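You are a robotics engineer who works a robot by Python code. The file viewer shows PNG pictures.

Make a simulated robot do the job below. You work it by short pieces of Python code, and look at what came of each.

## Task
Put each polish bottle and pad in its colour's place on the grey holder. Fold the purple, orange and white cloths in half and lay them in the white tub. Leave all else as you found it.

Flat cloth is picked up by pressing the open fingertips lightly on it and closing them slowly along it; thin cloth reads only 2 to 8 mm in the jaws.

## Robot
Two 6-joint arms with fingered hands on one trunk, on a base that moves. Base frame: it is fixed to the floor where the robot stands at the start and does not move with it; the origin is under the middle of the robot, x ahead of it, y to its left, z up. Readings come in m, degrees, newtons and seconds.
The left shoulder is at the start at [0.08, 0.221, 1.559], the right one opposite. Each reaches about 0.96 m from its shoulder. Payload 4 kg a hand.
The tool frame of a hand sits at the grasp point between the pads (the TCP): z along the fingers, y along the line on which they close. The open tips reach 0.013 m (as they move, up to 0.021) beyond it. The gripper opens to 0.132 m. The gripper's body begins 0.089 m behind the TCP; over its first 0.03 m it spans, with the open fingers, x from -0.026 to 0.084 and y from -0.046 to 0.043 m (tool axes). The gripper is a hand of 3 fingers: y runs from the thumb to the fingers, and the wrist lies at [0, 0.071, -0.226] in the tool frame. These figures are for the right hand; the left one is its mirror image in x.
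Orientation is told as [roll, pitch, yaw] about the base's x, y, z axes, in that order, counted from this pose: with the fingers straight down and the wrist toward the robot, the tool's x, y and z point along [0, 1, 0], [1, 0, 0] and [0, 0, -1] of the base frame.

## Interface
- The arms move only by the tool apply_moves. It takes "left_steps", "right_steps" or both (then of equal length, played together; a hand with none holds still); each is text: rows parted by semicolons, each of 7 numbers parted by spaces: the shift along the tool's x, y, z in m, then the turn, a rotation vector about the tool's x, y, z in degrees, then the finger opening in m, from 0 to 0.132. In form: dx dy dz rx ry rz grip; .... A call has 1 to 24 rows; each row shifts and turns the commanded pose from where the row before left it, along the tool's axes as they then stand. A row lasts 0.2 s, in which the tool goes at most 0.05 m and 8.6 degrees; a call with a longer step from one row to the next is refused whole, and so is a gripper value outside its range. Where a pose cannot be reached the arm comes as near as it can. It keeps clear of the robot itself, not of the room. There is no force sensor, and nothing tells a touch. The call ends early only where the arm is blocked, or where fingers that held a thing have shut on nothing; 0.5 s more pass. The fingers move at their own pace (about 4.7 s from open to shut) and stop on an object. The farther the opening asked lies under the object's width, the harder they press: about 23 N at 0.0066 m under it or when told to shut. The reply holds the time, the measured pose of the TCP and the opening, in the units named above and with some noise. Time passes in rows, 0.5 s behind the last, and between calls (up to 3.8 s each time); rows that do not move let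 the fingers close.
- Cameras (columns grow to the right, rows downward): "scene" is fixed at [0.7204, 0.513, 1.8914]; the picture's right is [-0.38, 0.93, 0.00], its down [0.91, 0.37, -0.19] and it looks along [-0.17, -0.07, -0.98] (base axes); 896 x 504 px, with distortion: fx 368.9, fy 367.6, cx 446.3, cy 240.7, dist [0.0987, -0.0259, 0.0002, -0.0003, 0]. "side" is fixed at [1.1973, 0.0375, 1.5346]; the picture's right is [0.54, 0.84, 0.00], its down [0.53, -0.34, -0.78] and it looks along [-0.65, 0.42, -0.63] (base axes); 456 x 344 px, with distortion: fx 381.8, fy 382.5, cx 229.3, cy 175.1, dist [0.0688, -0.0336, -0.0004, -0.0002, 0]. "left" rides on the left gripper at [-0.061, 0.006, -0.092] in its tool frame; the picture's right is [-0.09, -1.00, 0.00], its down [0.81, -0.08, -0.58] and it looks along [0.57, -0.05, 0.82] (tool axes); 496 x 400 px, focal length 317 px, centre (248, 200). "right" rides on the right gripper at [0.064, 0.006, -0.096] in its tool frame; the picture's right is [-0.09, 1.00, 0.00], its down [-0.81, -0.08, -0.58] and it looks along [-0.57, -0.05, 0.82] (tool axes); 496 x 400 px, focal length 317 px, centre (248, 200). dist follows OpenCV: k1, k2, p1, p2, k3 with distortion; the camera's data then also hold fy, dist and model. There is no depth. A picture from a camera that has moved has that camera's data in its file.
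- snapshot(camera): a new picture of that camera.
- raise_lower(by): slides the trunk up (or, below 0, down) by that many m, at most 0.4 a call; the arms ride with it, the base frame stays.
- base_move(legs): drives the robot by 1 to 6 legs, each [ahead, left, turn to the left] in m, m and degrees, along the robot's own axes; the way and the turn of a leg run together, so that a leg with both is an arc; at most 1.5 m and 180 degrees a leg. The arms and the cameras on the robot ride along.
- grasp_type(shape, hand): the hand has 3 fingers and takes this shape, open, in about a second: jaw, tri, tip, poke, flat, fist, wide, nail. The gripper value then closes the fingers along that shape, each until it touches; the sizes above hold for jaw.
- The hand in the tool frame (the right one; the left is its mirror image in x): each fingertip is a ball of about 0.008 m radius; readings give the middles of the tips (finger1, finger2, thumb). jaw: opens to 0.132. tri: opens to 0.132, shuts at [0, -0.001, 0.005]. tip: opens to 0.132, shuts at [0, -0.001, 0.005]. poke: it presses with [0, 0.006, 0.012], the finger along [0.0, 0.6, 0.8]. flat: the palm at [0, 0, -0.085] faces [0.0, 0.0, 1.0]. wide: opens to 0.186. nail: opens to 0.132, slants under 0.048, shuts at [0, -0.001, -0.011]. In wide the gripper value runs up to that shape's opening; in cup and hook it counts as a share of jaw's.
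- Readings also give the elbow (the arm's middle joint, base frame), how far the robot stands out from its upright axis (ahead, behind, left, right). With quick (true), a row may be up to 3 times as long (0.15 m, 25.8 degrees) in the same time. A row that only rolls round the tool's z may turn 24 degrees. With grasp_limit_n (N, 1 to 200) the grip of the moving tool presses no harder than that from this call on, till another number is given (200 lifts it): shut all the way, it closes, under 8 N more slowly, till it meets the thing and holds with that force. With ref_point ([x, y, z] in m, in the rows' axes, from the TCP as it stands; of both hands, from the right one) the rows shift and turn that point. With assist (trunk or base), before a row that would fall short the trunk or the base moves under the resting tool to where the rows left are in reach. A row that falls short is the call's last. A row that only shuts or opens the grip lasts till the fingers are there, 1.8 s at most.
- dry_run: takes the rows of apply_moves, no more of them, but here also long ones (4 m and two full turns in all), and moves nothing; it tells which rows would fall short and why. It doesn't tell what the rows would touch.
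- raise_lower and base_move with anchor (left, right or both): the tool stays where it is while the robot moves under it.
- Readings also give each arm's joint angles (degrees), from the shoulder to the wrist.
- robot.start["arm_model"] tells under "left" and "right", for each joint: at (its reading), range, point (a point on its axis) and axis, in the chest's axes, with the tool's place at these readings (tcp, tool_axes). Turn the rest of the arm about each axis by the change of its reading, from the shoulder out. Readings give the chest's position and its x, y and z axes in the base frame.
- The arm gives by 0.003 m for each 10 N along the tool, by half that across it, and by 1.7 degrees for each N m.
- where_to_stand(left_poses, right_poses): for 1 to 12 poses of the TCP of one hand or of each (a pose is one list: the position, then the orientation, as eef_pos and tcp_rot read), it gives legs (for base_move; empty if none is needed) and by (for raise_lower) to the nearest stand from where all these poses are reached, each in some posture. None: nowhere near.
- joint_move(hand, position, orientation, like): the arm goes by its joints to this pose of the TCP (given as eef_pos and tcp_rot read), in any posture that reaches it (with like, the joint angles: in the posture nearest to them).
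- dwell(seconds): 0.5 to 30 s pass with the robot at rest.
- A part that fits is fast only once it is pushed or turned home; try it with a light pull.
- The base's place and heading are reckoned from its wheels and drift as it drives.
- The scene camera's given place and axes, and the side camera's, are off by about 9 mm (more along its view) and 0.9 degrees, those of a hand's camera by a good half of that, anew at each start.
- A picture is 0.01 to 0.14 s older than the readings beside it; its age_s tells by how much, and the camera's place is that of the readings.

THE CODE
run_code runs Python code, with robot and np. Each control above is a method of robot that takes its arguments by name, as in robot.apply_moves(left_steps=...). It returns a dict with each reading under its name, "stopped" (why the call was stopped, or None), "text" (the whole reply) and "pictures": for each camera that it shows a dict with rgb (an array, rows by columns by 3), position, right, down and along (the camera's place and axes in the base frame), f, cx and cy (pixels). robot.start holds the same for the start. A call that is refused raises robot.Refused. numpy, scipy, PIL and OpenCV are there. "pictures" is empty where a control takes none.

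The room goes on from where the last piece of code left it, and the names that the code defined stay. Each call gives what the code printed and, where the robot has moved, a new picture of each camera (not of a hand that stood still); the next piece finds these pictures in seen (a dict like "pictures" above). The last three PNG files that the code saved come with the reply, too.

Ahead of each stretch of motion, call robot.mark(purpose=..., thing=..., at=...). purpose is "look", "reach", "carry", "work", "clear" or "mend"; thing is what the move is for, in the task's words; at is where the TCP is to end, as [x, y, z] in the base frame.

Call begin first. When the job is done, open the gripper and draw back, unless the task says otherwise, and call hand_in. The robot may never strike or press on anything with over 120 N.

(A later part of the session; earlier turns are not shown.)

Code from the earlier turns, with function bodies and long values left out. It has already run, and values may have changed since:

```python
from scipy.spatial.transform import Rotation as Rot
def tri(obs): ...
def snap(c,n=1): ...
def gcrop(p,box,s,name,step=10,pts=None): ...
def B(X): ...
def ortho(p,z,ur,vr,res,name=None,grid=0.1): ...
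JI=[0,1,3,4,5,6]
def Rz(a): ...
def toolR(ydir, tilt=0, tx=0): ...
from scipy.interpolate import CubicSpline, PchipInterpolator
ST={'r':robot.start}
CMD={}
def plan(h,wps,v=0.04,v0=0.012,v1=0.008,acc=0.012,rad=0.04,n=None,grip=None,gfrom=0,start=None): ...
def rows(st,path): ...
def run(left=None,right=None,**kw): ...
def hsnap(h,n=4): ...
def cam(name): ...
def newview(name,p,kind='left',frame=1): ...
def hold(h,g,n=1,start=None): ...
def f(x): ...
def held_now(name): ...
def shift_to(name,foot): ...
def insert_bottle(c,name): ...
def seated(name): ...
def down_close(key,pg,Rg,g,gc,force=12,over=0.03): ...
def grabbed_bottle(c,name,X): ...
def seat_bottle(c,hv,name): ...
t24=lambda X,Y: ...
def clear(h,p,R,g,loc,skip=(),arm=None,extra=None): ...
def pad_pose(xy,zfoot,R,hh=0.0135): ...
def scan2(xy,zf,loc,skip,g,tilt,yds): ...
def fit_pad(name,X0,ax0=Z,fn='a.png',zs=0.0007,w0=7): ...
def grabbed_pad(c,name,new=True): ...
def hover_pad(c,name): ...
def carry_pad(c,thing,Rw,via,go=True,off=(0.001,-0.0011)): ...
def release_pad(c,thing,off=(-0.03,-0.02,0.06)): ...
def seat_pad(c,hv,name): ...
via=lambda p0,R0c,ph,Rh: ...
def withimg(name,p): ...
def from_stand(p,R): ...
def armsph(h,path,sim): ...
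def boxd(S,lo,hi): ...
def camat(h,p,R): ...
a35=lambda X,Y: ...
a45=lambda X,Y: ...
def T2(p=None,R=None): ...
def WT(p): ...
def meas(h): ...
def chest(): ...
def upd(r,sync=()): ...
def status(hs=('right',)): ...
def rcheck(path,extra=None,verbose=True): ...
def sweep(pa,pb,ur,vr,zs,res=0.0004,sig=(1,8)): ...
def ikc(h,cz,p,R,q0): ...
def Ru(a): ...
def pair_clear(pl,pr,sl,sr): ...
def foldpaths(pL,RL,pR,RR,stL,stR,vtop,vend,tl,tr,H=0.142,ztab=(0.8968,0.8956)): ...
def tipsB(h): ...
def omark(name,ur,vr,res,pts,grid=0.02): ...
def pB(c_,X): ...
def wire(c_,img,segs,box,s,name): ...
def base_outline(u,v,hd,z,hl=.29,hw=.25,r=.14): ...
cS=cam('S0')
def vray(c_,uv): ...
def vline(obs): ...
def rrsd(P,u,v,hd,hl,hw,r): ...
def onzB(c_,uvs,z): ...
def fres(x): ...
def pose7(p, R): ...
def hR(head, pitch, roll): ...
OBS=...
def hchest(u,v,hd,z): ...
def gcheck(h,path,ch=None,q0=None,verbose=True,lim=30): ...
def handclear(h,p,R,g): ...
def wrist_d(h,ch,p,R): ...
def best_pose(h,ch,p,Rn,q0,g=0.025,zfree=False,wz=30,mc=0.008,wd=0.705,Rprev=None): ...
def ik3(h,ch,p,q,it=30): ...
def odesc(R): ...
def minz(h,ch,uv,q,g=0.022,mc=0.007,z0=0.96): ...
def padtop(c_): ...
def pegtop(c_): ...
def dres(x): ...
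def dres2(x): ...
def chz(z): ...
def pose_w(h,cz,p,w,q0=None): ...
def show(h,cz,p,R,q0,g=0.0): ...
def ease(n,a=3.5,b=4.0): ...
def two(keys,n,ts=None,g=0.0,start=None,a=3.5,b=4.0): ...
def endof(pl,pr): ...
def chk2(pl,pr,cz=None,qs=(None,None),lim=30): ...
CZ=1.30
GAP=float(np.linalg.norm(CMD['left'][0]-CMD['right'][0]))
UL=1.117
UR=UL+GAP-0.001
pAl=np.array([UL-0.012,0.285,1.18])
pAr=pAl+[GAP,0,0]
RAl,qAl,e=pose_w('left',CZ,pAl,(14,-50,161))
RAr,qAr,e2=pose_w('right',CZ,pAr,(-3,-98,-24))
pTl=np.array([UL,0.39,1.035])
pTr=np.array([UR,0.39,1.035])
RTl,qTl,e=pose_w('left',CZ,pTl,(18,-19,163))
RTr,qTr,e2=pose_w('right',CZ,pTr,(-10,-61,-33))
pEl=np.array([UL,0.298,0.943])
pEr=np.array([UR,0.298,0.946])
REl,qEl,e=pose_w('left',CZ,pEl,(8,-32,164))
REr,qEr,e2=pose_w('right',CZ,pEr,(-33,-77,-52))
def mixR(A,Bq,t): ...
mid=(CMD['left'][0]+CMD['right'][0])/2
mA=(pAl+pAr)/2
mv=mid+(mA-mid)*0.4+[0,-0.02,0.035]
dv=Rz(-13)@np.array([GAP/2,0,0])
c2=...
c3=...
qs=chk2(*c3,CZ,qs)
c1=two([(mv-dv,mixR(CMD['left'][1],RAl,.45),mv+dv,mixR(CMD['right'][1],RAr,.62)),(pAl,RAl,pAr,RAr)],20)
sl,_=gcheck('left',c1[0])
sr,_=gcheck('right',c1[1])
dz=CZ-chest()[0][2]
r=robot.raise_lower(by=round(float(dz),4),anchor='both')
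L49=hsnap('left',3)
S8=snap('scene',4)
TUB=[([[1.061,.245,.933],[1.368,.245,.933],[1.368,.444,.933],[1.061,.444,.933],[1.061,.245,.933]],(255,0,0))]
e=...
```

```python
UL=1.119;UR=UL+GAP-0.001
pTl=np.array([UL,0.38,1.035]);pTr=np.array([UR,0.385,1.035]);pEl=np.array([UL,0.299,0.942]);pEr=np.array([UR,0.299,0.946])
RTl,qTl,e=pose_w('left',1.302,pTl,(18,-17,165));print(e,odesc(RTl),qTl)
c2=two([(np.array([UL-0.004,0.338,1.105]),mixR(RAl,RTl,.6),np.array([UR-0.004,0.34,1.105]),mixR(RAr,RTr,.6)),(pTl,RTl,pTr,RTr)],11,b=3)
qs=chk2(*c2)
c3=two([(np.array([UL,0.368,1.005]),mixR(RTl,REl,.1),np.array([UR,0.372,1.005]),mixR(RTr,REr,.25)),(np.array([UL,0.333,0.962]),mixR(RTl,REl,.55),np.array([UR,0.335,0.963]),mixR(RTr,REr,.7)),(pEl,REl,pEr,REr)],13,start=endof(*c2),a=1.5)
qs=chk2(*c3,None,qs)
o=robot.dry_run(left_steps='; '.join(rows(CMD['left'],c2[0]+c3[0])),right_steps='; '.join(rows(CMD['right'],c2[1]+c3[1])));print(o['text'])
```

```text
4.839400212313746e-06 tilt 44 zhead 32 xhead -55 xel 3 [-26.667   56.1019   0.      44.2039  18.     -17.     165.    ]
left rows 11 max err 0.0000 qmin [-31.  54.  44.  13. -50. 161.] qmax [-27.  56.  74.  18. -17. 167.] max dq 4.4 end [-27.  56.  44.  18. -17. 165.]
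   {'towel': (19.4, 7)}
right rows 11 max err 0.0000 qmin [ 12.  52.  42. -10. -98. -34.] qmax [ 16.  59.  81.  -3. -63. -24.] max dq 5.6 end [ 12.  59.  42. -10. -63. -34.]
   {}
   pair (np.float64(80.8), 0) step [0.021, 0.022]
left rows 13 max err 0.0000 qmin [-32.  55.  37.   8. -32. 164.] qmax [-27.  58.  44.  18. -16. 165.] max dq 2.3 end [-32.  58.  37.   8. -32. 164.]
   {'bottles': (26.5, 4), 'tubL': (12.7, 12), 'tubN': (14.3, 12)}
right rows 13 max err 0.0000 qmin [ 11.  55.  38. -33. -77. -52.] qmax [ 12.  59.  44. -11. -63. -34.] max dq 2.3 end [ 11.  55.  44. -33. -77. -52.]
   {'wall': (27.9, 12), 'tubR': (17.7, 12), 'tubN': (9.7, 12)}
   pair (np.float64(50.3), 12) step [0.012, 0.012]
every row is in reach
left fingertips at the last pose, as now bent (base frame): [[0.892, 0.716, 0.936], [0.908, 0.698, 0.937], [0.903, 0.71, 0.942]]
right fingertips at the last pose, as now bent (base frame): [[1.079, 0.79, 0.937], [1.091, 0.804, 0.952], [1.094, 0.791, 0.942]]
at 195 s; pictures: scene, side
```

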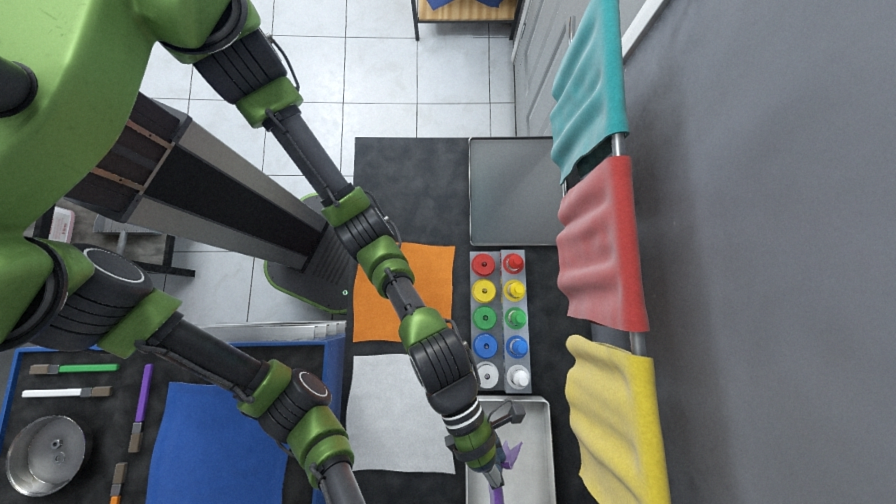

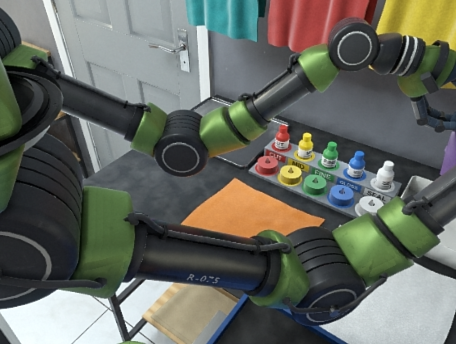

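```python
pTl=np.array([UL,0.391,1.035]);pTr=np.array([UR,0.397,1.035]);pEl=np.array([UL,0.294,0.942]);pEr=np.array([UR,0.295,0.948])
RTl,qTl,e=pose_w('left',1.302,pTl,(18,-17,165));RTr,qTr,e2=pose_w('right',1.302,pTr,(-8,-58,-33));print(e,e2,qTl,qTr)
c2=two([(np.array([UL-0.004,0.338,1.10]),mixR(RAl,RTl,.6),np.array([UR-0.004,0.342,1.10]),mixR(RAr,RTr,.6)),(pTl,RTl,pTr,RTr)],11,b=3)
qs=chk2(*c2)
c3=two([(np.array([UL,0.377,1.005]),mixR(RTl,REl,.1),np.array([UR,0.382,1.005]),mixR(RTr,REr,.2)),(np.array([UL,0.335,0.962]),mixR(RTl,REl,.55),np.array([UR,0.338,0.964]),mixR(RTr,REr,.65)),(pEl,REl,pEr,REr)],13,start=endof(*c2),a=1.5)
qs=chk2(*c3,None,qs)
o=robot.dry_run(left_steps='; '.join(rows(CMD['left'],c2[0]+c3[0])),right_steps='; '.join(rows(CMD['right'],c2[1]+c3[1])));print(o['text'][:200])
assert o['text'].startswith('every row')
robot.mark(purpose='carry',thing='purple cloth',at=WT(pEr))
r=run(left=c2[0]+c3[0],right=c2[1]+c3[1])
```

```text
2.2698939977908084e-06 2.2241394367226325e-06 [-26.1252  59.8757   0.      38.1011  18.     -17.     165.    ] [ 12.0567  60.4078   0.      37.5702  -8.     -58.     -33.    ]
left rows 11 max err 0.0000 qmin [-31.  54.  38.  12. -50. 161.] qmax [-26.  60.  74.  18. -17. 168.] max dq 5.9 end [-26.  60.  38.  18. -17. 165.]
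   {'towel': (15.3, 7)}
right rows 11 max err 0.0000 qmin [ 12.  52.  38.  -8. -98. -33.] qmax [ 16.  60.  81.  -3. -58. -24.] max dq 6.9 end [ 12.  60.  38.  -8. -58. -33.]
   {}
   pair (np.float64(80.7), 0) step [0.022, 0.023]
left rows 13 max err 0.0000 qmin [-33.  56.  38.   7. -33. 164.] qmax [-26.  60.  39.  18. -16. 165.] max dq 2.4 end [-33.  57.  39.   7. -33. 165.]
   {'bottles': (24.0, 4), 'tubL': (12.7, 12), 'tubN': (10.1, 12)}
right rows 13 max err 0.0000 qmin [ 11.  54.  37. -33. -78. -53.] qmax [ 12.  60.  46.  -9. -58. -33.] max dq 2.5 end [ 11.  54.  46. -33. -78. -53.]
   {'wall': (27.9, 12), 'tubR': (18.8, 12), 'tubN': (10.4, 12)}
   pair (np.float64(50.9), 12) step [0.013, 0.013]
every row is in reach
left fingertips at the last pose, as now bent (base frame): [[0.894, 0.712, 0.936], [0.91, 0.694, 0.937], [0.905, 0.706, 0.942]]
right fingertips at the last pose, as now bent (b
left tcp [1.1198 0.2948 0.9416] err mm [ 0.8  0.8 -0.4] rot err [0.12 0.2  0.2 ] grip 0.0012 q [-33.2, 56.1, 0.0, 40.4, 5.7, -34.0, 166.1]
right tcp [1.3257 0.2959 0.9475] err mm [ 1.1  0.9 -0.5] rot err [-0.06  0.17  0.  ] grip 0.0 q [11.0, 53.4, 0.0, 48.1, -32.5, -78.9, -53.7]
t 199.8 stopped None chest [ 0.6029 -0.3259  1.3018]
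at 200 s; pictures: scene, right, left, side
```

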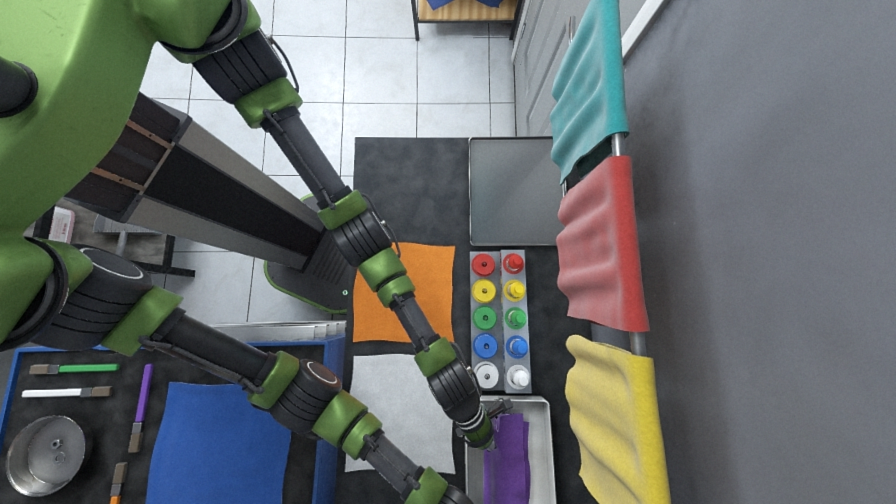

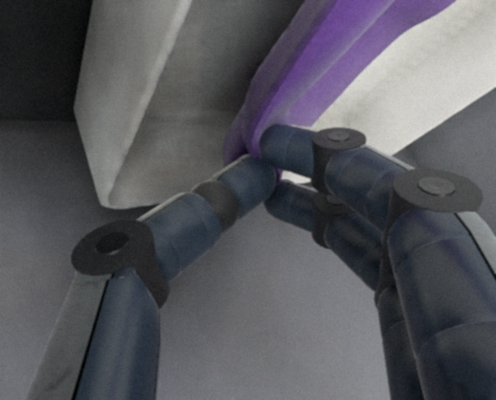

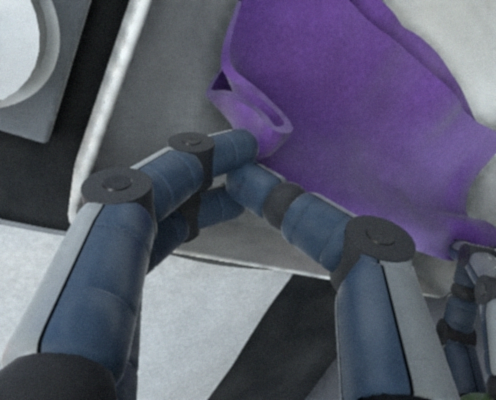

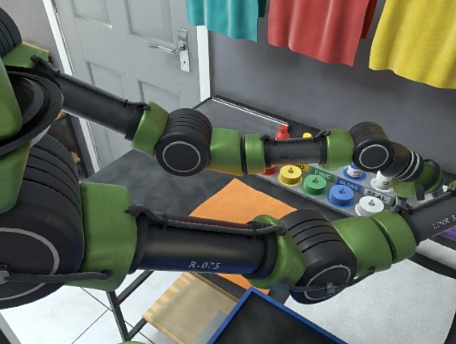

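```python
L50=hsnap('left',3);newview('L50',L50,'left',2);R14=hsnap('right',3);newview('R14',R14,'right',2);S9=snap('scene',4)
ortho(withimg('S0',S9),0.89,(1.03,1.32),(0.22,0.47),0.0004,'a.png',0.02)
wire(cam('L50'),L50['rgb'],TUB,(0,0,496,400),2.2,'b.png')
wire(cam('R14'),R14['rgb'],TUB,(0,0,496,300),2.2,'c.png')
```

```text
at 200 s; pictures: a.png, b.png, c.png
```

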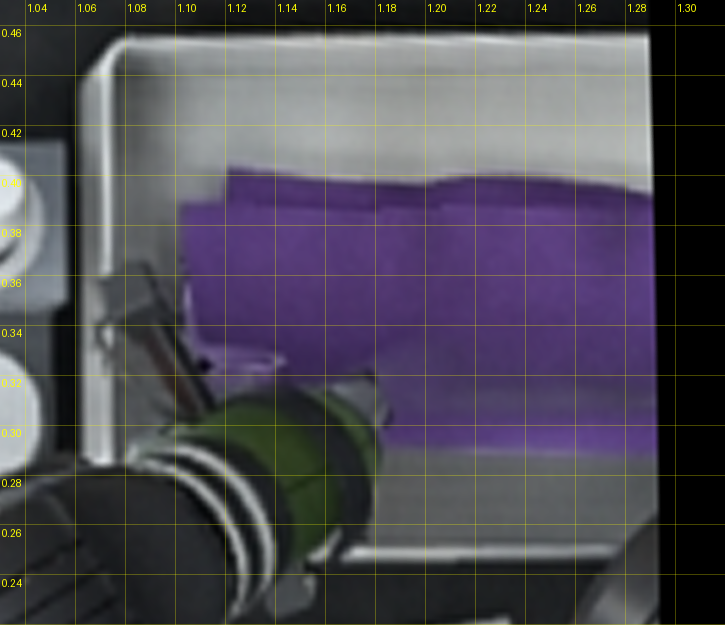

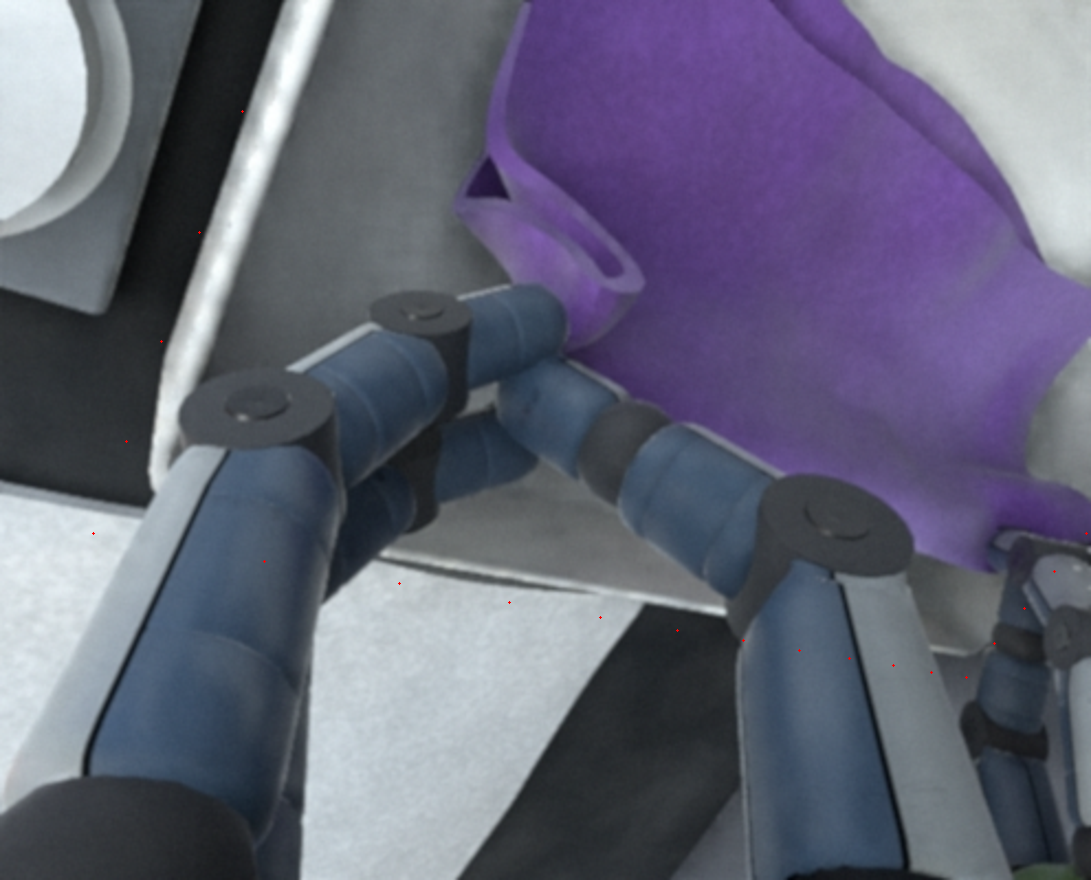

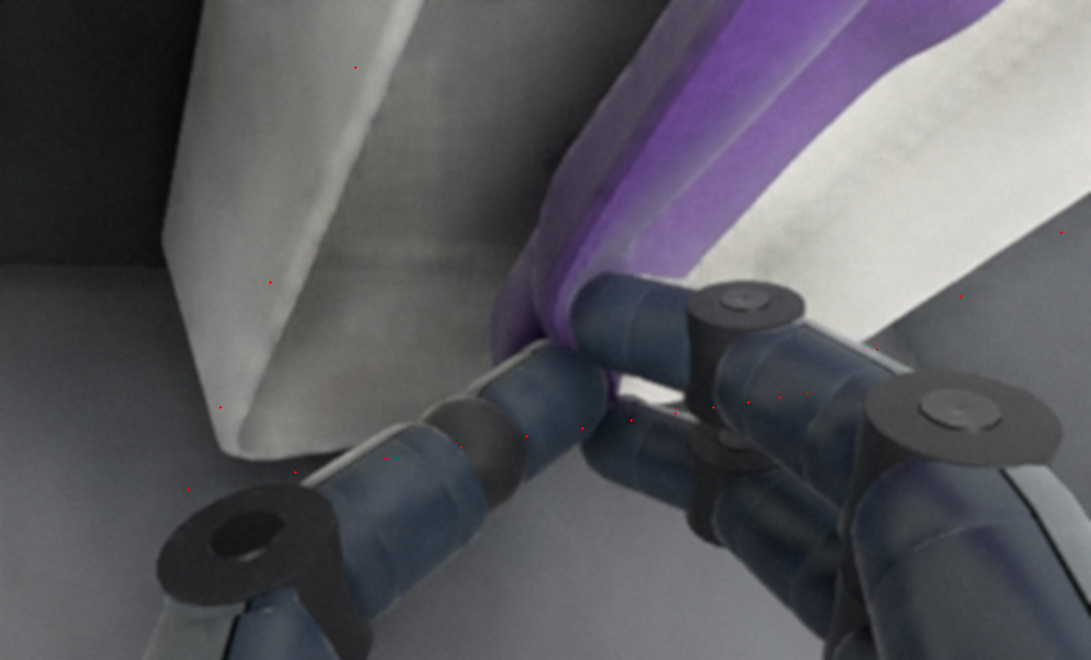

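```python
OBS=tuple((k,list(np.array(lo)+[0.004,0.006,0]),list(np.array(hi)+[0.004,0.006,0])) if k.startswith('tub') else (k,lo,hi) for k,lo,hi in OBS)
oL=[(CMD['left'][0]+[0,0,0.0012*(i+1)],CMD['left'][1],0.022) for i in range(5)]
oR=[(CMD['right'][0]+[0,0,0.0014*(i+1)],CMD['right'][1],0.022) for i in range(5)]
chk2(oL[-1:],oR[-1:])
robot.mark(purpose='clear',thing='purple cloth',at=WT(oR[-1][0]))
r=run(left=oL,right=oR)
```

```text
left rows 1 max err 0.0000 qmin [-33.  57.  40.   7. -34. 165.] qmax [-33.  57.  40.   7. -34. 165.] max dq 0 end [-33.  57.  40.   7. -34. 165.]
   {'tubL': (8.6, 0), 'tubN': (5.5, 0)}
right rows 1 max err 0.0000 qmin [ 11.  54.  47. -33. -79. -54.] qmax [ 11.  54.  47. -33. -79. -54.] max dq 0 end [ 11.  54.  47. -33. -79. -54.]
   {'wall': (25.6, 0), 'tubR': (20.0, 0), 'tubN': (9.9, 0)}
   pair (np.float64(51.4), 0) step 
left tcp [1.1199 0.2948 0.9473] err mm [ 0.9  0.8 -0.7] rot err [0.12 0.2  0.2 ] grip 0.0223 q [-33.2, 56.2, 0.0, 41.3, 5.6, -34.9, 166.3]
right tcp [1.3252 0.2958 0.9543] err mm [ 0.6  0.8 -0.7] rot err [-0.08  0.04  0.07] grip 0.0229 q [10.9, 53.5, 0.0, 49.0, -32.5, -79.8, -54.3]
t 201.3 stopped None chest [ 0.6028 -0.326   1.3018]
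at 201 s; pictures: scene, right, left, side
```

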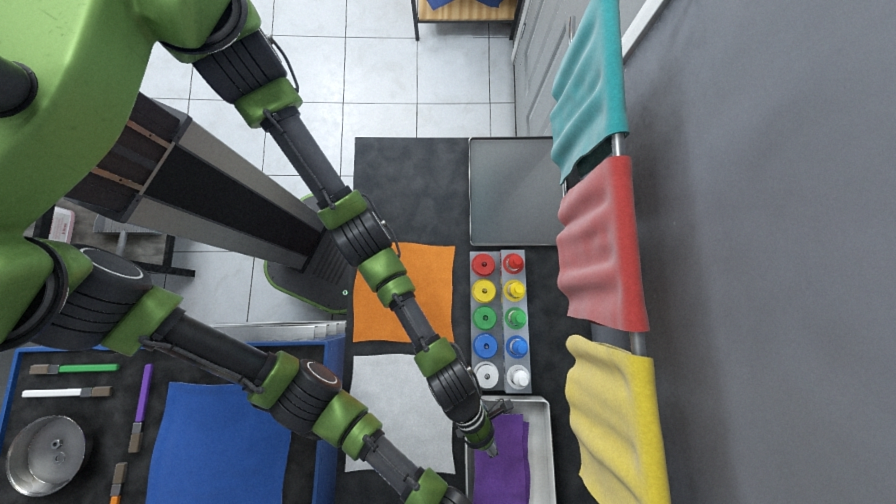

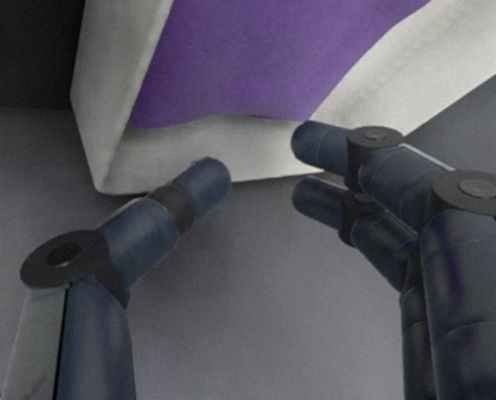

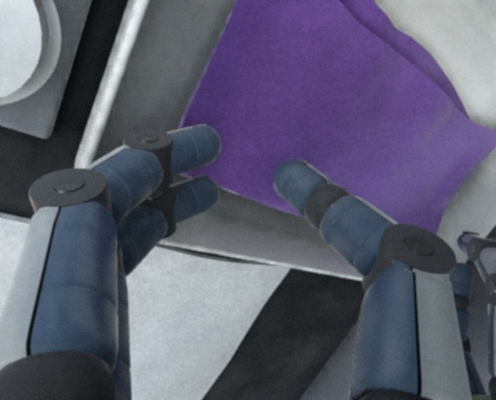

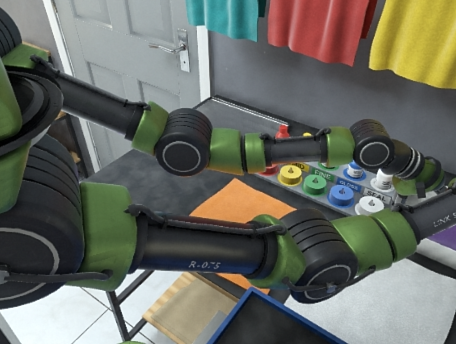

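```python
def tryp(h,cz,p,R,q0,g=0.036):
    sim,o=gcheck(h,[(np.array(p),R,g)],chz(cz),q0,verbose=False)
    return '%s e%.3f %s'%(sim[0][0][JI].round(),sim[1][0],{k:v[0] for k,v in o.items() if v[0]<30 and k!='table'})
for nm,pl_,pr_ in(('or',(0.695,0.087,0.896),(0.912,0.087,0.896)),('wh',(0.99,0.09,0.896),(1.205,0.09,0.896))):
  for cz in(1.567,1.48,1.40):
    for y in(90,105,120): print(nm,cz,'L',y,tryp('left',cz,pl_,toolR(y),[-20,20,0,80,30,-90,50]))
    for y in(90,105,120): print(nm,cz,'R',y,tryp('right',cz,pr_,toolR(y),[10,20,0,80,0,-100,-10]))
```

```text
or 1.567 L 90 [ -16.    8.   75.   26. -114.   43.] e0.000 {}
or 1.567 L 105 [ -14.    6.   78.   32. -108.   56.] e0.000 {}
or 1.567 L 120 [ -13.    3.   81.   37. -100.   67.] e0.000 {}
or 1.567 R 90 [ -14.   24.   53.   -6. -115.   -9.] e0.007 {}
or 1.567 R 105 [ -17.   22.   55.  -15. -114.  -23.] e0.000 {}
or 1.567 R 120 [ -18.   21.   57.  -23. -111.  -37.] e0.000 {}
or 1.48 L 90 [ -15.    6.   92.   31. -115.   51.] e0.084 {}
or 1.48 L 105 [ -14.    4.   94.   36. -115.   65.] e0.034 {}
or 1.48 L 120 [ -13.    2.   97.   39. -112.   77.] e0.000 {}
or 1.48 R 90 [ -15.   20.   75.   -8. -115.  -12.] e0.132 {}
or 1.48 R 105 [ -17.   19.   76.  -18. -115.  -29.] e0.110 {}
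or 1.48 R 120 [ -19.   18.   77.  -27. -115.  -45.] e0.074 {}
or 1.4 L 90 [ -14.    9.  105.   38. -115.   62.] e0.171 {}
or 1.4 L 105 [ -13.    6.  106.   42. -115.   75.] e0.108 {}
or 1.4 L 120 [ -12.    4.  108.   44. -115.   87.] e0.047 {}
or 1.4 R 90 [ -16.   22.   93.  -11. -115.  -16.] e0.259 {'cab': 19.3}
or 1.4 R 105 [ -18.   21.   91.  -25. -115.  -37.] e0.216 {'cab': 22.9}
or 1.4 R 120 [ -20.   19.   90.  -34. -115.  -54.] e0.162 {'cab': 23.0}
wh 1.567 L 90 [-36.  50.  11.  33. -81.  48.] e0.062 {}
wh 1.567 L 105 [-36.  49.  11.  39. -74.  58.] e0.051 {}
wh 1.567 L 120 [-35.  45.  19.  41. -70.  72.] e0.039 {}
wh 1.567 R 90 [ 13.  50.  10. -22. -91. -30.] e0.045 {}
wh 1.567 R 105 [ 12.  45.  19. -29. -91. -43.] e0.035 {}
wh 1.567 R 120 [ 11.  44.  20. -35. -84. -54.] e0.024 {}
wh 1.48 L 90 [-36.  60.   2.  33. -85.  49.] e0.021 {}
wh 1.48 L 105 [-36.  52.  17.  38. -84.  64.] e0.007 {}
wh 1.48 L 120 [-35.  46.  30.  41. -80.  79.] e0.000 {}
wh 1.48 R 90 [  13.   54.   12.  -23. -100.  -33.] e0.000 {}
wh 1.48 R 105 [  12.   45.   32.  -30. -103.  -50.] e0.000 {}
wh 1.48 R 120 [ 11.  39.  42. -36. -99. -64.] e0.000 {}
wh 1.4 L 90 [ -36.   51.   34.   35. -105.   62.] e0.000 {}
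wh 1.4 L 105 [ -36.   45.   45.   39. -100.   77.] e0.000 {}
wh 1.4 L 120 [-35.  40.  53.  40. -94.  91.] e0.000 {}
wh 1.4 R 90 [  13.   43.   49.  -27. -115.  -44.] e0.051 {}
wh 1.4 R 105 [  12.   40.   54.  -34. -115.  -60.] e0.018 {}
wh 1.4 R 120 [  11.   37.   60.  -38. -111.  -74.] e0.000 {}
at 201 s; pictures: none, as the robot has not moved
```

```python
xp=toolR(100)[:,0]
for cz in(1.30,1.34):
  out=[]
  for j5 in range(0,100,10):
    for j6 in range(-25,-90,-5):
      for j7 in range(20,130,10):
        q,er,R=ik3('left',chz(cz),(1.115,0.395,1.035),[-28,58,0,40,j5,j6,j7],it=12)
        if er<1e-3 and q[3]>=33: out.append((np.degrees(np.arccos(R[:,0]@xp)),q,R))
  out.sort(key=lambda x:x[0])
  for a,q,R in out[:4]: print(cz,'top %.0f'%a,q[JI].round(),odesc(R),handclear('left',np.array((1.115,0.395,1.035)),R,0).min().round(3))
  out=[]
  for j5 in range(10,100,10):
    for j6 in range(-35,-100,-7):
      for j7 in range(30,130,10):
        m=minz('left',chz(cz),(1.115,0.30),[-30,55,0,50,j5,j6,j7],g=0.016,mc=0.008,z0=0.945)
        if m and m[1][3]>=33: out.append((np.degrees(np.arccos(m[2][:,0]@xp)),m))
  out.sort(key=lambda x:x[0]);zb=2
  for a,(z,q,R) in out:
    if z<zb-0.002: print(cz,'end %.0f z %.3f'%(a,z),q[JI].round(),odesc(R));zb=min(zb,z)
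xp=toolR(108)[:,0]
for cz in(1.30,1.34):
  out=[]
  for j5 in range(-70,20,10):
    for j6 in range(-30,-90,-5):
      for j7 in range(-90,0,10):
        q,er,R=ik3('right',chz(cz),(1.328,0.398,1.035),[12,58,0,40,j5,j6,j7],it=12)
        if er<1e-3 and q[3]>=33: out.append((np.degrees(np.arccos(R[:,0]@xp)),q,R))
  out.sort(key=lambda x:x[0])
  for a,q,R in out[:4]: print(cz,'Rtop %.0f'%a,q[JI].round(),odesc(R),handclear('right',np.array((1.328,0.398,1.035)),R,0).min().round(3))
```

```text
1.3 top 40 [-31.  61.  36.   0. -55.  40.] tilt 76 zhead 61 xhead 158 xel -25 0.065
1.3 top 41 [-32.  60.  36.   0. -50.  50.] tilt 76 zhead 66 xhead 165 xel -33 0.073
1.3 top 42 [-30.  62.  35.   0. -60.  30.] tilt 74 zhead 56 xhead 151 xel -17 0.056
1.3 top 43 [-31.  57.  40.   0. -50.  40.] tilt 81 zhead 61 xhead 156 xel -28 0.062
1.3 end 36 z 0.968 [-35.  53.  48.  10. -70.  50.] tilt 59 zhead 59 xhead 169 xel -30
1.3 end 39 z 0.962 [-32.  54.  46.  20. -70.  50.] tilt 54 zhead 53 xhead 175 xel -36
1.3 end 40 z 0.956 [-34.  57.  41.  20. -63.  70.] tilt 48 zhead 63 xhead -160 xel -39
1.3 end 45 z 0.953 [-31.  52.  47.  30. -63.  60.] tilt 51 zhead 52 xhead -164 xel -45
1.3 end 48 z 0.947 [-29.  54.  43.  40. -63.  60.] tilt 47 zhead 45 xhead -153 xel -45
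1.34 top 45 [-30.  57.  34.   0. -45.  30.] tilt 82 zhead 56 xhead 149 xel -21 0.052
1.34 top 47 [-31.  55.  33.   0. -35.  40.] tilt 87 zhead 60 xhead 152 xel -31 0.056
1.34 top 47 [-30.  55.  35.   0. -40.  30.] tilt 86 zhead 55 xhead 147 xel -22 0.047
1.34 top 48 [-29.  56.  35.  10. -45.  30.] tilt 80 zhead 55 xhead 151 xel -30 0.057
1.34 end 41 z 0.974 [-34.  49.  47.  10. -63.  40.] tilt 64 zhead 54 xhead 159 xel -29
1.34 end 42 z 0.971 [-35.  47.  49.  10. -56.  50.] tilt 66 zhead 58 xhead 167 xel -37
1.34 end 42 z 0.959 [-34.  51.  43.  20. -56.  60.] tilt 55 zhead 60 xhead -171 xel -42
1.34 end 45 z 0.953 [-32.  52.  40.  30. -56.  60.] tilt 50 zhead 55 xhead -160 xel -45
1.34 end 52 z 0.947 [-32.  51.  41.  30. -49.  70.] tilt 49 zhead 58 xhead -145 xel -47
1.3 Rtop 32 [ 15.  59.  35.  10. -50. -40.] tilt 83 zhead 79 xhead 171 xel -18 0.032
1.3 Rtop 34 [ 15.  60.  35.  10. -55. -30.] tilt 81 zhead 74 xhead 166 xel -10 0.03
1.3 Rtop 34 [ 16.  59.  34.  10. -45. -50.] tilt 84 zhead 83 xhead 176 xel -27 0.023
1.3 Rtop 35 [ 15.  57.  38.  10. -45. -40.] tilt 87 zhead 78 xhead 169 xel -20 0.032
1.34 Rtop 40 [ 13.  56.  33.   0. -40. -30.] tilt 85 zhead 72 xhead 164 xel -22 0.032
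1.34 Rtop 41 [ 12.  56.  34.   0. -45. -20.] tilt 84 zhead 67 xhead 159 xel -14 0.03
1.34 Rtop 41 [ 12.  58.  33. -10. -45. -30.] tilt 79 zhead 72 xhead 168 xel -30 0.032
1.34 Rtop 42 [ 13.  55.  33.   0. -35. -30.] tilt 89 zhead 72 xhead 163 xel -23 0.033
at 201 s; pictures: none, as the robot has not moved
```

```python
robot.mark(purpose='clear',thing='purple cloth',at=WT(CMD['right'][0]+[0,0,0.275]))
r=robot.raise_lower(by=0.275);upd(r,('left','right'));status(('left','right'));print(r['trunk travel left (down, up)'])
pLp=np.array([0.696,0.0895,0.8965]);pRp=np.array([0.917,0.088,0.8953]);RLp=toolR(102);RRp=toolR(110)
hL=pLp+[0.004,0.004,0.06];hR_=pRp+[0.004,0.004,0.06]
for tl in(6,10):
    aL=plan('left',[(hL+[0.10,0.05,0.10],mixR(CMD['left'][1],Ru(tl)@RLp,.75)),(hL,Ru(tl)@RLp)],v=0.045,v1=0.01,acc=0.012,rad=0.1,grip=0.036,n=22)
    aR=plan('right',[(hR_+[0.10,0.05,0.10],mixR(CMD['right'][1],Ru(tl)@RRp,.4)),(hR_,Ru(tl)@RRp)],v=0.045,v1=0.01,acc=0.012,rad=0.1,grip=0.036,n=22)
    rows(CMD['left'],aL);rows(CMD['right'],aR)
    qs=chk2(aL,aR)
    dL=plan('left',[(pLp,RLp)],start=aL[-1],n=7,v1=0.004);dR=plan('right',[(pRp,RRp)],start=aR[-1],n=7,v1=0.004);chk2(dL,dR,None,qs)
```

```text
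left tcp [1.1203 0.2954 1.2222] err mm [0. 0. 0.] rot err [0. 0. 0.] grip 0.0223 q [-33.2, 55.9, 0.0, 42.0, 5.5, -35.4, 166.4]
right tcp [1.326  0.2964 1.229 ] err mm [0. 0. 0.] rot err [0. 0. 0.] grip 0.0229 q [10.9, 53.4, 0.0, 49.5, -32.5, -80.1, -54.6]
t 205.5 stopped None chest [ 0.6037 -0.3248  1.5748]
[-0.828, 0.012]
left rows 22 max err 0.0000 qmin [ -33.    3.   42.    8. -113.   58.] qmax [-16.  55.  93.  43. -36. 163.] max dq 7.0 end [ -16.    3.   91.   29. -113.   58.]
   {}
right rows 22 max err 0.0290 qmin [ -16.   13.   49.  -35. -115.  -55.] qmax [ 10.  53.  91. -19. -80. -32.] max dq 5.2 end [ -16.   16.   74.  -19. -115.  -32.]
   {'wall': (28.1, 0)}
   pair (np.float64(51.6), 0) step [0.032, 0.031]
left rows 7 max err 0.0000 qmin [ -16.    3.   76.   30. -113.   52.] qmax [ -14.    6.   90.   31. -108.   58.] max dq 3.5 end [ -14.    6.   76.   31. -108.   52.]
   {'table': (-0.9, 6)}
right rows 7 max err 0.0248 qmin [ -17.   16.   53.  -19. -115.  -31.] qmax [ -16.   23.   72.  -18. -111.  -28.] max dq 4.7 end [ -17.   23.   53.  -18. -111.  -28.]
   {'table': (-2.1, 6)}
   pair (np.float64(54.1), 6) step [0.014, 0.014]
left rows 22 max err 0.0000 qmin [ -33.    1.   42.    8. -110.   58.] qmax [-18.  55.  95.  40. -36. 163.] max dq 6.9 end [ -18.    1.   94.   27. -110.   58.]
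   {}
right rows 22 max err 0.0122 qmin [ -16.   12.   49.  -34. -115.  -55.] qmax [ 10.  53.  93. -18. -80. -31.] max dq 5.3 end [ -16.   13.   78.  -18. -115.  -31.]
   {'wall': (28.1, 0)}
   pair (np.float64(49.9), 13) step [0.032, 0.031]
left rows 7 max err 0.0000 qmin [ -18.    1.   76.   27. -110.   52.] qmax [ -14.    6.   92.   31. -108.   58.] max dq 4.1 end [ -14.    6.   76.   31. -108.   52.]
   {'table': (-0.9, 6)}
right rows 7 max err 0.0102 qmin [ -17.   14.   53.  -18. -115.  -31.] qmax [ -16.   23.   76.  -18. -111.  -28.] max dq 5.5 end [ -17.   23.   53.  -18. -111.  -28.]
   {'table': (-2.1, 6)}
   pair (np.float64(54.1), 6) step [0.014, 0.014]
at 205 s; pictures: scene, right, left, side
```

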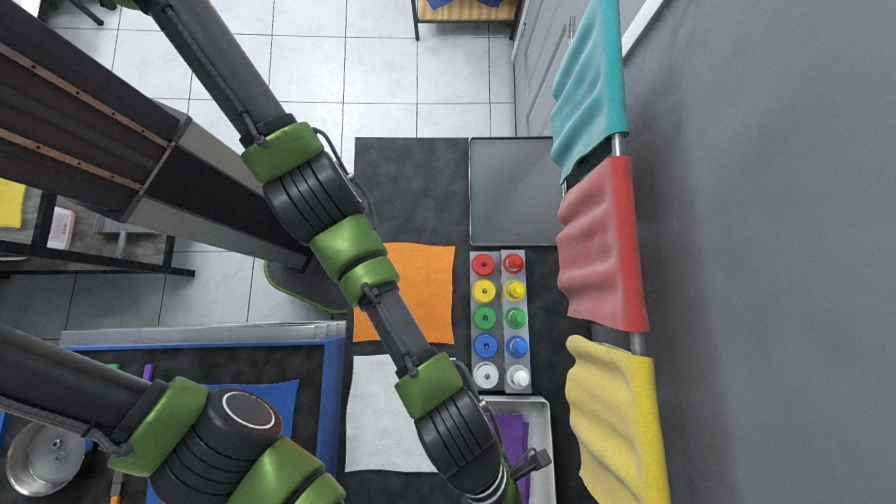

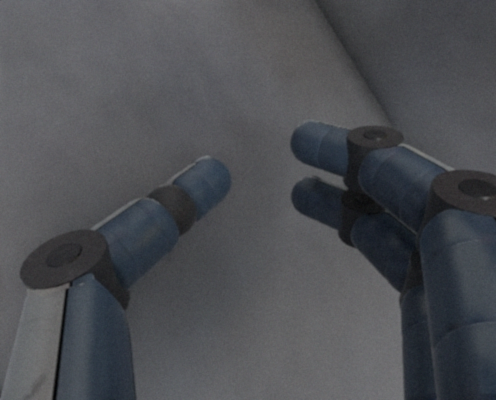

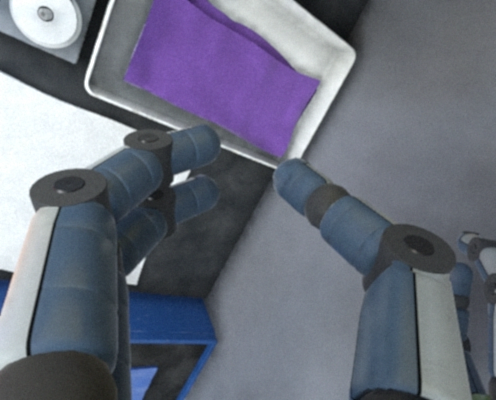

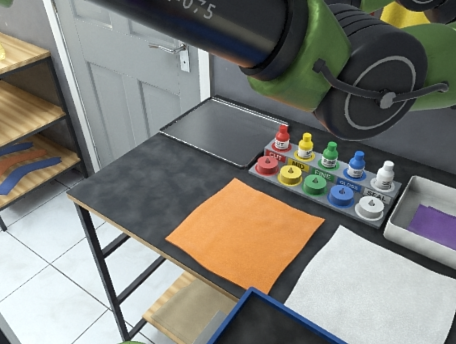

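```python
L51=hsnap('left',3);newview('L51',L51,'left',2)
ortho(cam('L51'),0.89,(1.03,1.40),(0.2,0.47),0.0004,'a.png',0.02)
RRp=toolR(112)
hL=pLp+[0.004,0.0,0.05];hR_=pRp+[0.004,0.0,0.05]
aL=plan('left',[(hL+[0.10,0.04,0.10],mixR(CMD['left'][1],Ru(8)@RLp,.72)),(hL,Ru(8)@RLp)],v=0.045,v1=0.01,acc=0.012,rad=0.1,grip=0.036,n=21)
aR=plan('right',[(hR_+[0.10,0.04,0.10],mixR(CMD['right'][1],Ru(12)@RRp,.35)),(hR_,Ru(12)@RRp)],v=0.045,v1=0.01,acc=0.012,rad=0.1,grip=0.036,n=21)
rows(CMD['left'],aL);rows(CMD['right'],aR)
qs=chk2(aL,aR)
o=robot.dry_run(left_steps='; '.join(rows(CMD['left'],aL)),right_steps='; '.join(rows(CMD['right'],aR)));print(o['text'][:300])
assert o['text'].startswith('every row')
robot.mark(purpose='reach',thing='orange cloth',at=WT(pRp))
r=run(left=aL,right=aR)
```

```text
left rows 21 max err 0.0000 qmin [ -33.    1.   43.    8. -110.   58.] qmax [-18.  55.  95.  41. -36. 163.] max dq 7.2 end [ -18.    1.   91.   28. -110.   58.]
   {}
right rows 21 max err 0.0000 qmin [ -16.    9.   49.  -34. -113.  -55.] qmax [ 11.  53.  95. -19. -80. -32.] max dq 5.8 end [ -16.   11.   79.  -19. -113.  -32.]
   {'wall': (28.4, 0)}
   pair (np.float64(51.9), 0) step [0.033, 0.033]
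every row is in reach
left fingertips at the last pose, as now bent (base frame): [[0.598, 0.374, 0.943], [0.579, 0.359, 0.942], [0.611, 0.335, 0.939]]
right fingertips at the last pose, as now bent (base frame): [[0.78, 0.442, 0.943], [0.797, 0.459, 0.945], [0.816, 0.424, 0.938]]
left tcp [0.7001 0.09   0.9457] err mm [ 0.1  0.5 -0.8] rot err [ 0.02 -0.22 -0.15] grip 0.036 q [-17.9, 1.3, 0.0, 91.5, 27.9, -109.8, 57.9]
right tcp [0.9202 0.0885 0.9453] err mm [-0.8  0.5  0. ] rot err [-0.09 -0.09 -0.26] grip 0.0363 q [-15.7, 11.0, 0.0, 79.8, -18.7, -113.6, -31.8]
t 210.8 stopped None chest [ 0.6001 -0.3271  1.5749]
at 211 s; pictures: scene, right, left, side, a.png
```

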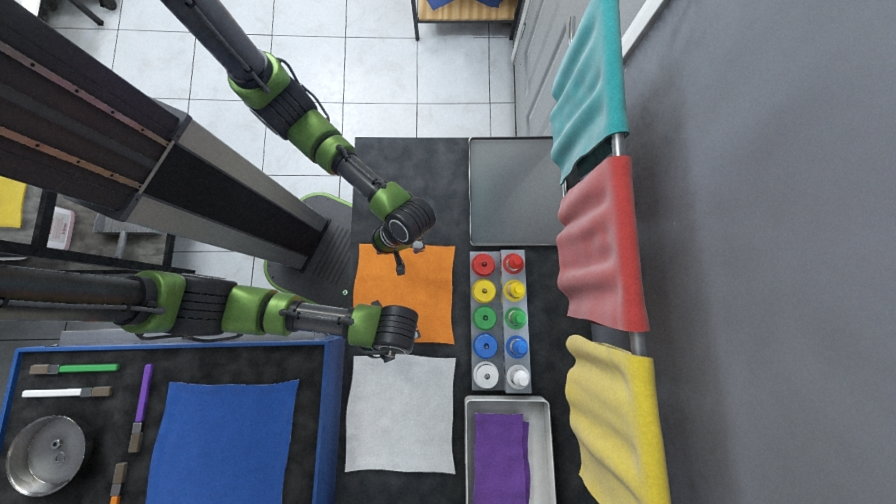

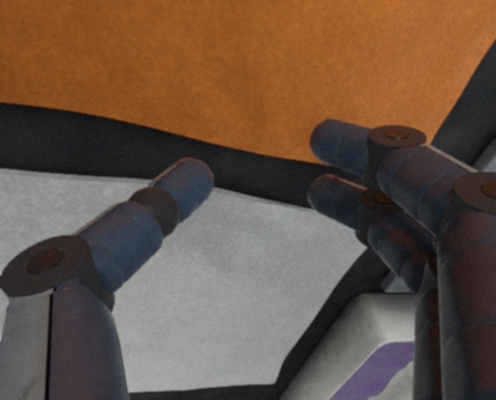

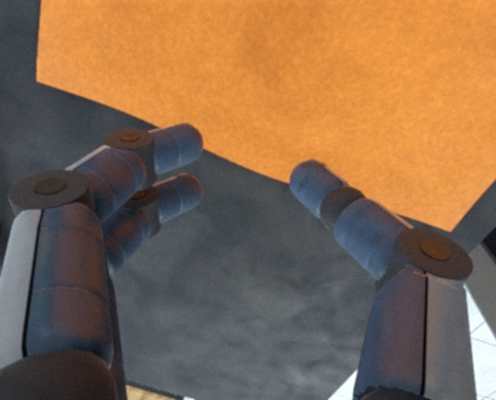

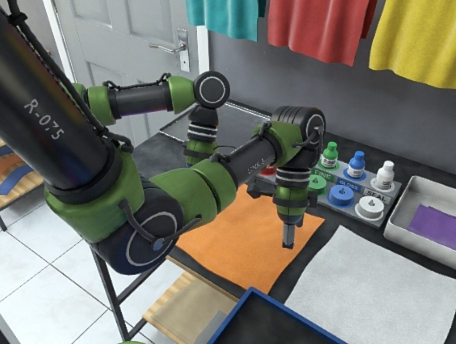

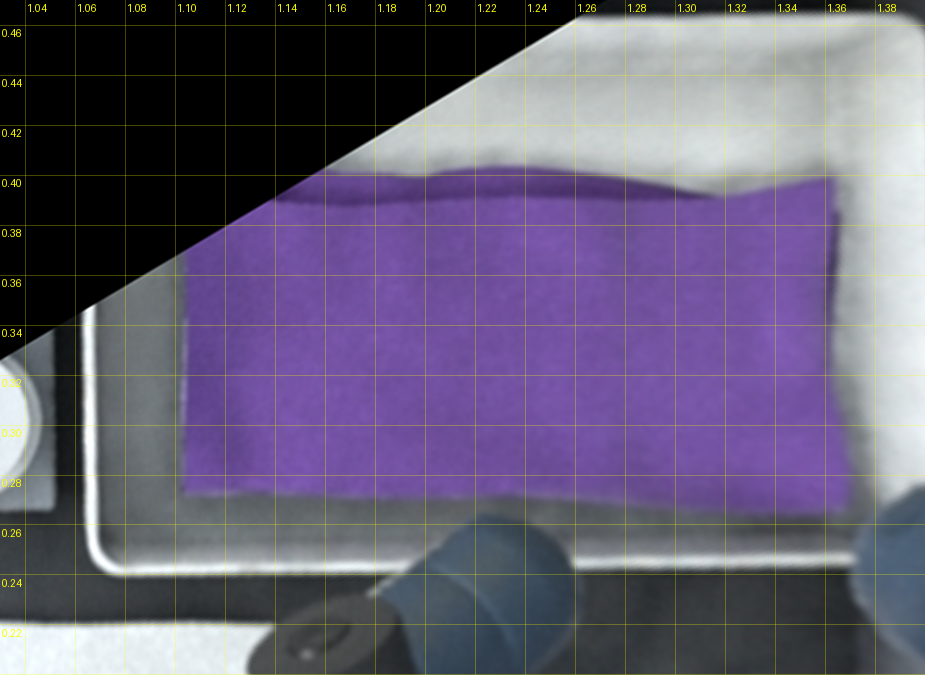

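```python
L52=hsnap('left',3);newview('L52',L52,'left',2);R15=hsnap('right',3);newview('R15',R15,'right',2)
ortho(cam('L52'),0.886,(0.62,0.80),(-0.07,0.25),0.0004,'a.png',0.02)
ortho(cam('R15'),0.886,(0.84,1.26),(-0.07,0.25),0.0004,'b.png',0.02)
print(onzB(cam('L52'),[(36,81.5),(451,232.5),(250,170)],0.886).round(4),onzB(cam('R15'),[(277,385),(250,152)],0.886).round(4))
```

```text
[[ 0.6828  0.2181  0.886 ]
 [ 0.6795 -0.0439  0.886 ]
 [ 0.6744  0.0867  0.886 ]] [[1.2377 0.2256 0.886 ]
 [0.938  0.0999 0.886 ]]
at 211 s; pictures: a.png, b.png
```

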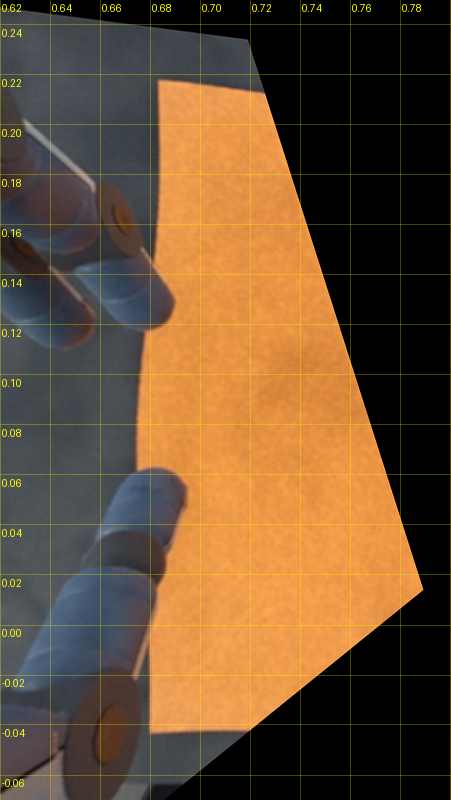

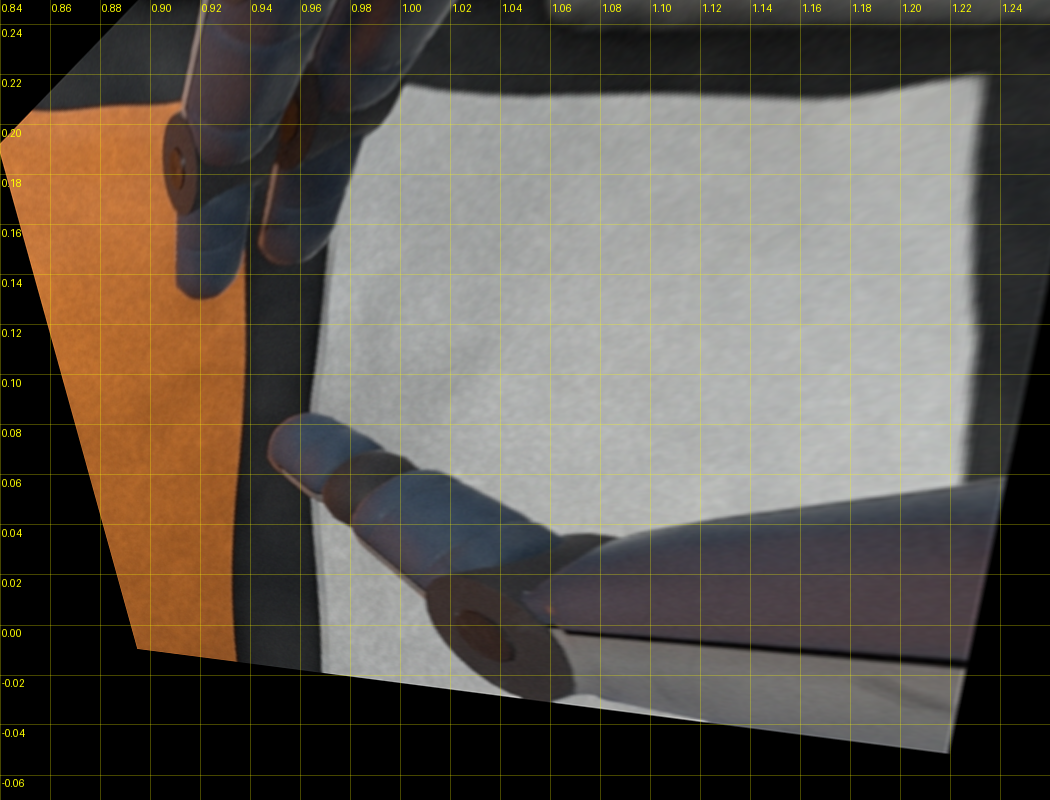

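```python
pLp=np.array([0.701,0.0855,0.8958]);pRp=np.array([0.916,0.0845,0.8946])
dL=plan('left',[(pLp+[0,0,0.012],Ru(1)@RLp),(pLp,RLp)],n=7,v1=0.004);dR=plan('right',[(pRp+[0,0,0.012],Ru(2)@RRp),(pRp,RRp)],n=7,v1=0.004);chk2(dL,dR)
robot.mark(purpose='reach',thing='orange cloth',at=WT(pRp))
r=run(left=dL,right=dR);print(r['left_fingertips'],r['right_fingertips'])
eL=meas('left')[0][2]-pLp[2];eR=meas('right')[0][2]-pRp[2];print(eL,eR)
if 0.0008<eL<0.0045 and 0.0008<eR<0.0045 and not r['stopped']:
    robot.mark(purpose='work',thing='orange cloth',at=WT(pRp))
    r=run(left=hold('left',0.0,2),right=hold('right',0.0,2));print(r['left_fingertips'],r['right_fingertips'])
```

```text
left rows 7 max err 0.0000 qmin [ -17.    2.   75.   28. -110.   53.] qmax [ -15.    7.   89.   31. -107.   57.] max dq 3.7 end [ -15.    7.   75.   31. -107.   53.]
   {'table': (-1.6, 6)}
right rows 7 max err 0.0000 qmin [ -17.   12.   53.  -19. -113.  -32.] qmax [ -16.   22.   77.  -19. -111.  -30.] max dq 5.3 end [ -17.   22.   53.  -19. -111.  -30.]
   {'table': (-2.8, 6)}
   pair (np.float64(50.0), 6) step [0.012, 0.011]
left tcp [0.7014 0.0861 0.8968] err mm [0.4 0.6 1. ] rot err [ 0.04 -0.2  -0.11] grip 0.0366 q [-15.5, 6.4, 0.0, 76.0, 31.4, -107.4, 53.2]
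right tcp [0.9151 0.0856 0.8967] err mm [-0.9  1.1  2.1] rot err [-0.04  0.09 -0.21] grip 0.0369 q [-16.8, 21.4, 0.0, 55.1, -19.1, -111.8, -29.7]
t 212.9 stopped None chest [ 0.5998 -0.3274  1.575 ]
[[-0.0121, 0.0262, 0.005], [0.0123, 0.0265, 0.0048], [-0.0001, -0.0265, 0.0036]] [[0.0124, 0.0255, 0.0047], [-0.0125, 0.0258, 0.0055], [-0.0003, -0.0275, 0.0039]]
0.0010000000000000009 0.002100000000000102
left tcp [0.7019 0.0861 0.8957] err mm [ 0.9  0.6 -0.1] rot err [-0.06 -0.22 -0.21] grip 0.0109 q [-15.5, 6.4, 0.0, 75.8, 31.4, -107.3, 53.1]
right tcp [0.9147 0.0866 0.8962] err mm [-1.3  2.1  1.6] rot err [ 0.02  0.22 -0.21] grip 0.0084 q [-16.8, 21.4, 0.0, 55.1, -18.9, -111.8, -29.6]
t 215.4 stopped None chest [ 0.6    -0.3266  1.5749]
[[-0.012, 0.012, 0.0027], [0.0122, 0.0172, 0.0027], [0.0002, -0.0007, 0.0006]] [[0.0118, 0.0045, 0.0051], [-0.0113, 0.0067, 0.0027], [-0.0005, -0.0122, 0.0016]]
at 215 s; pictures: scene, right, left, side
```

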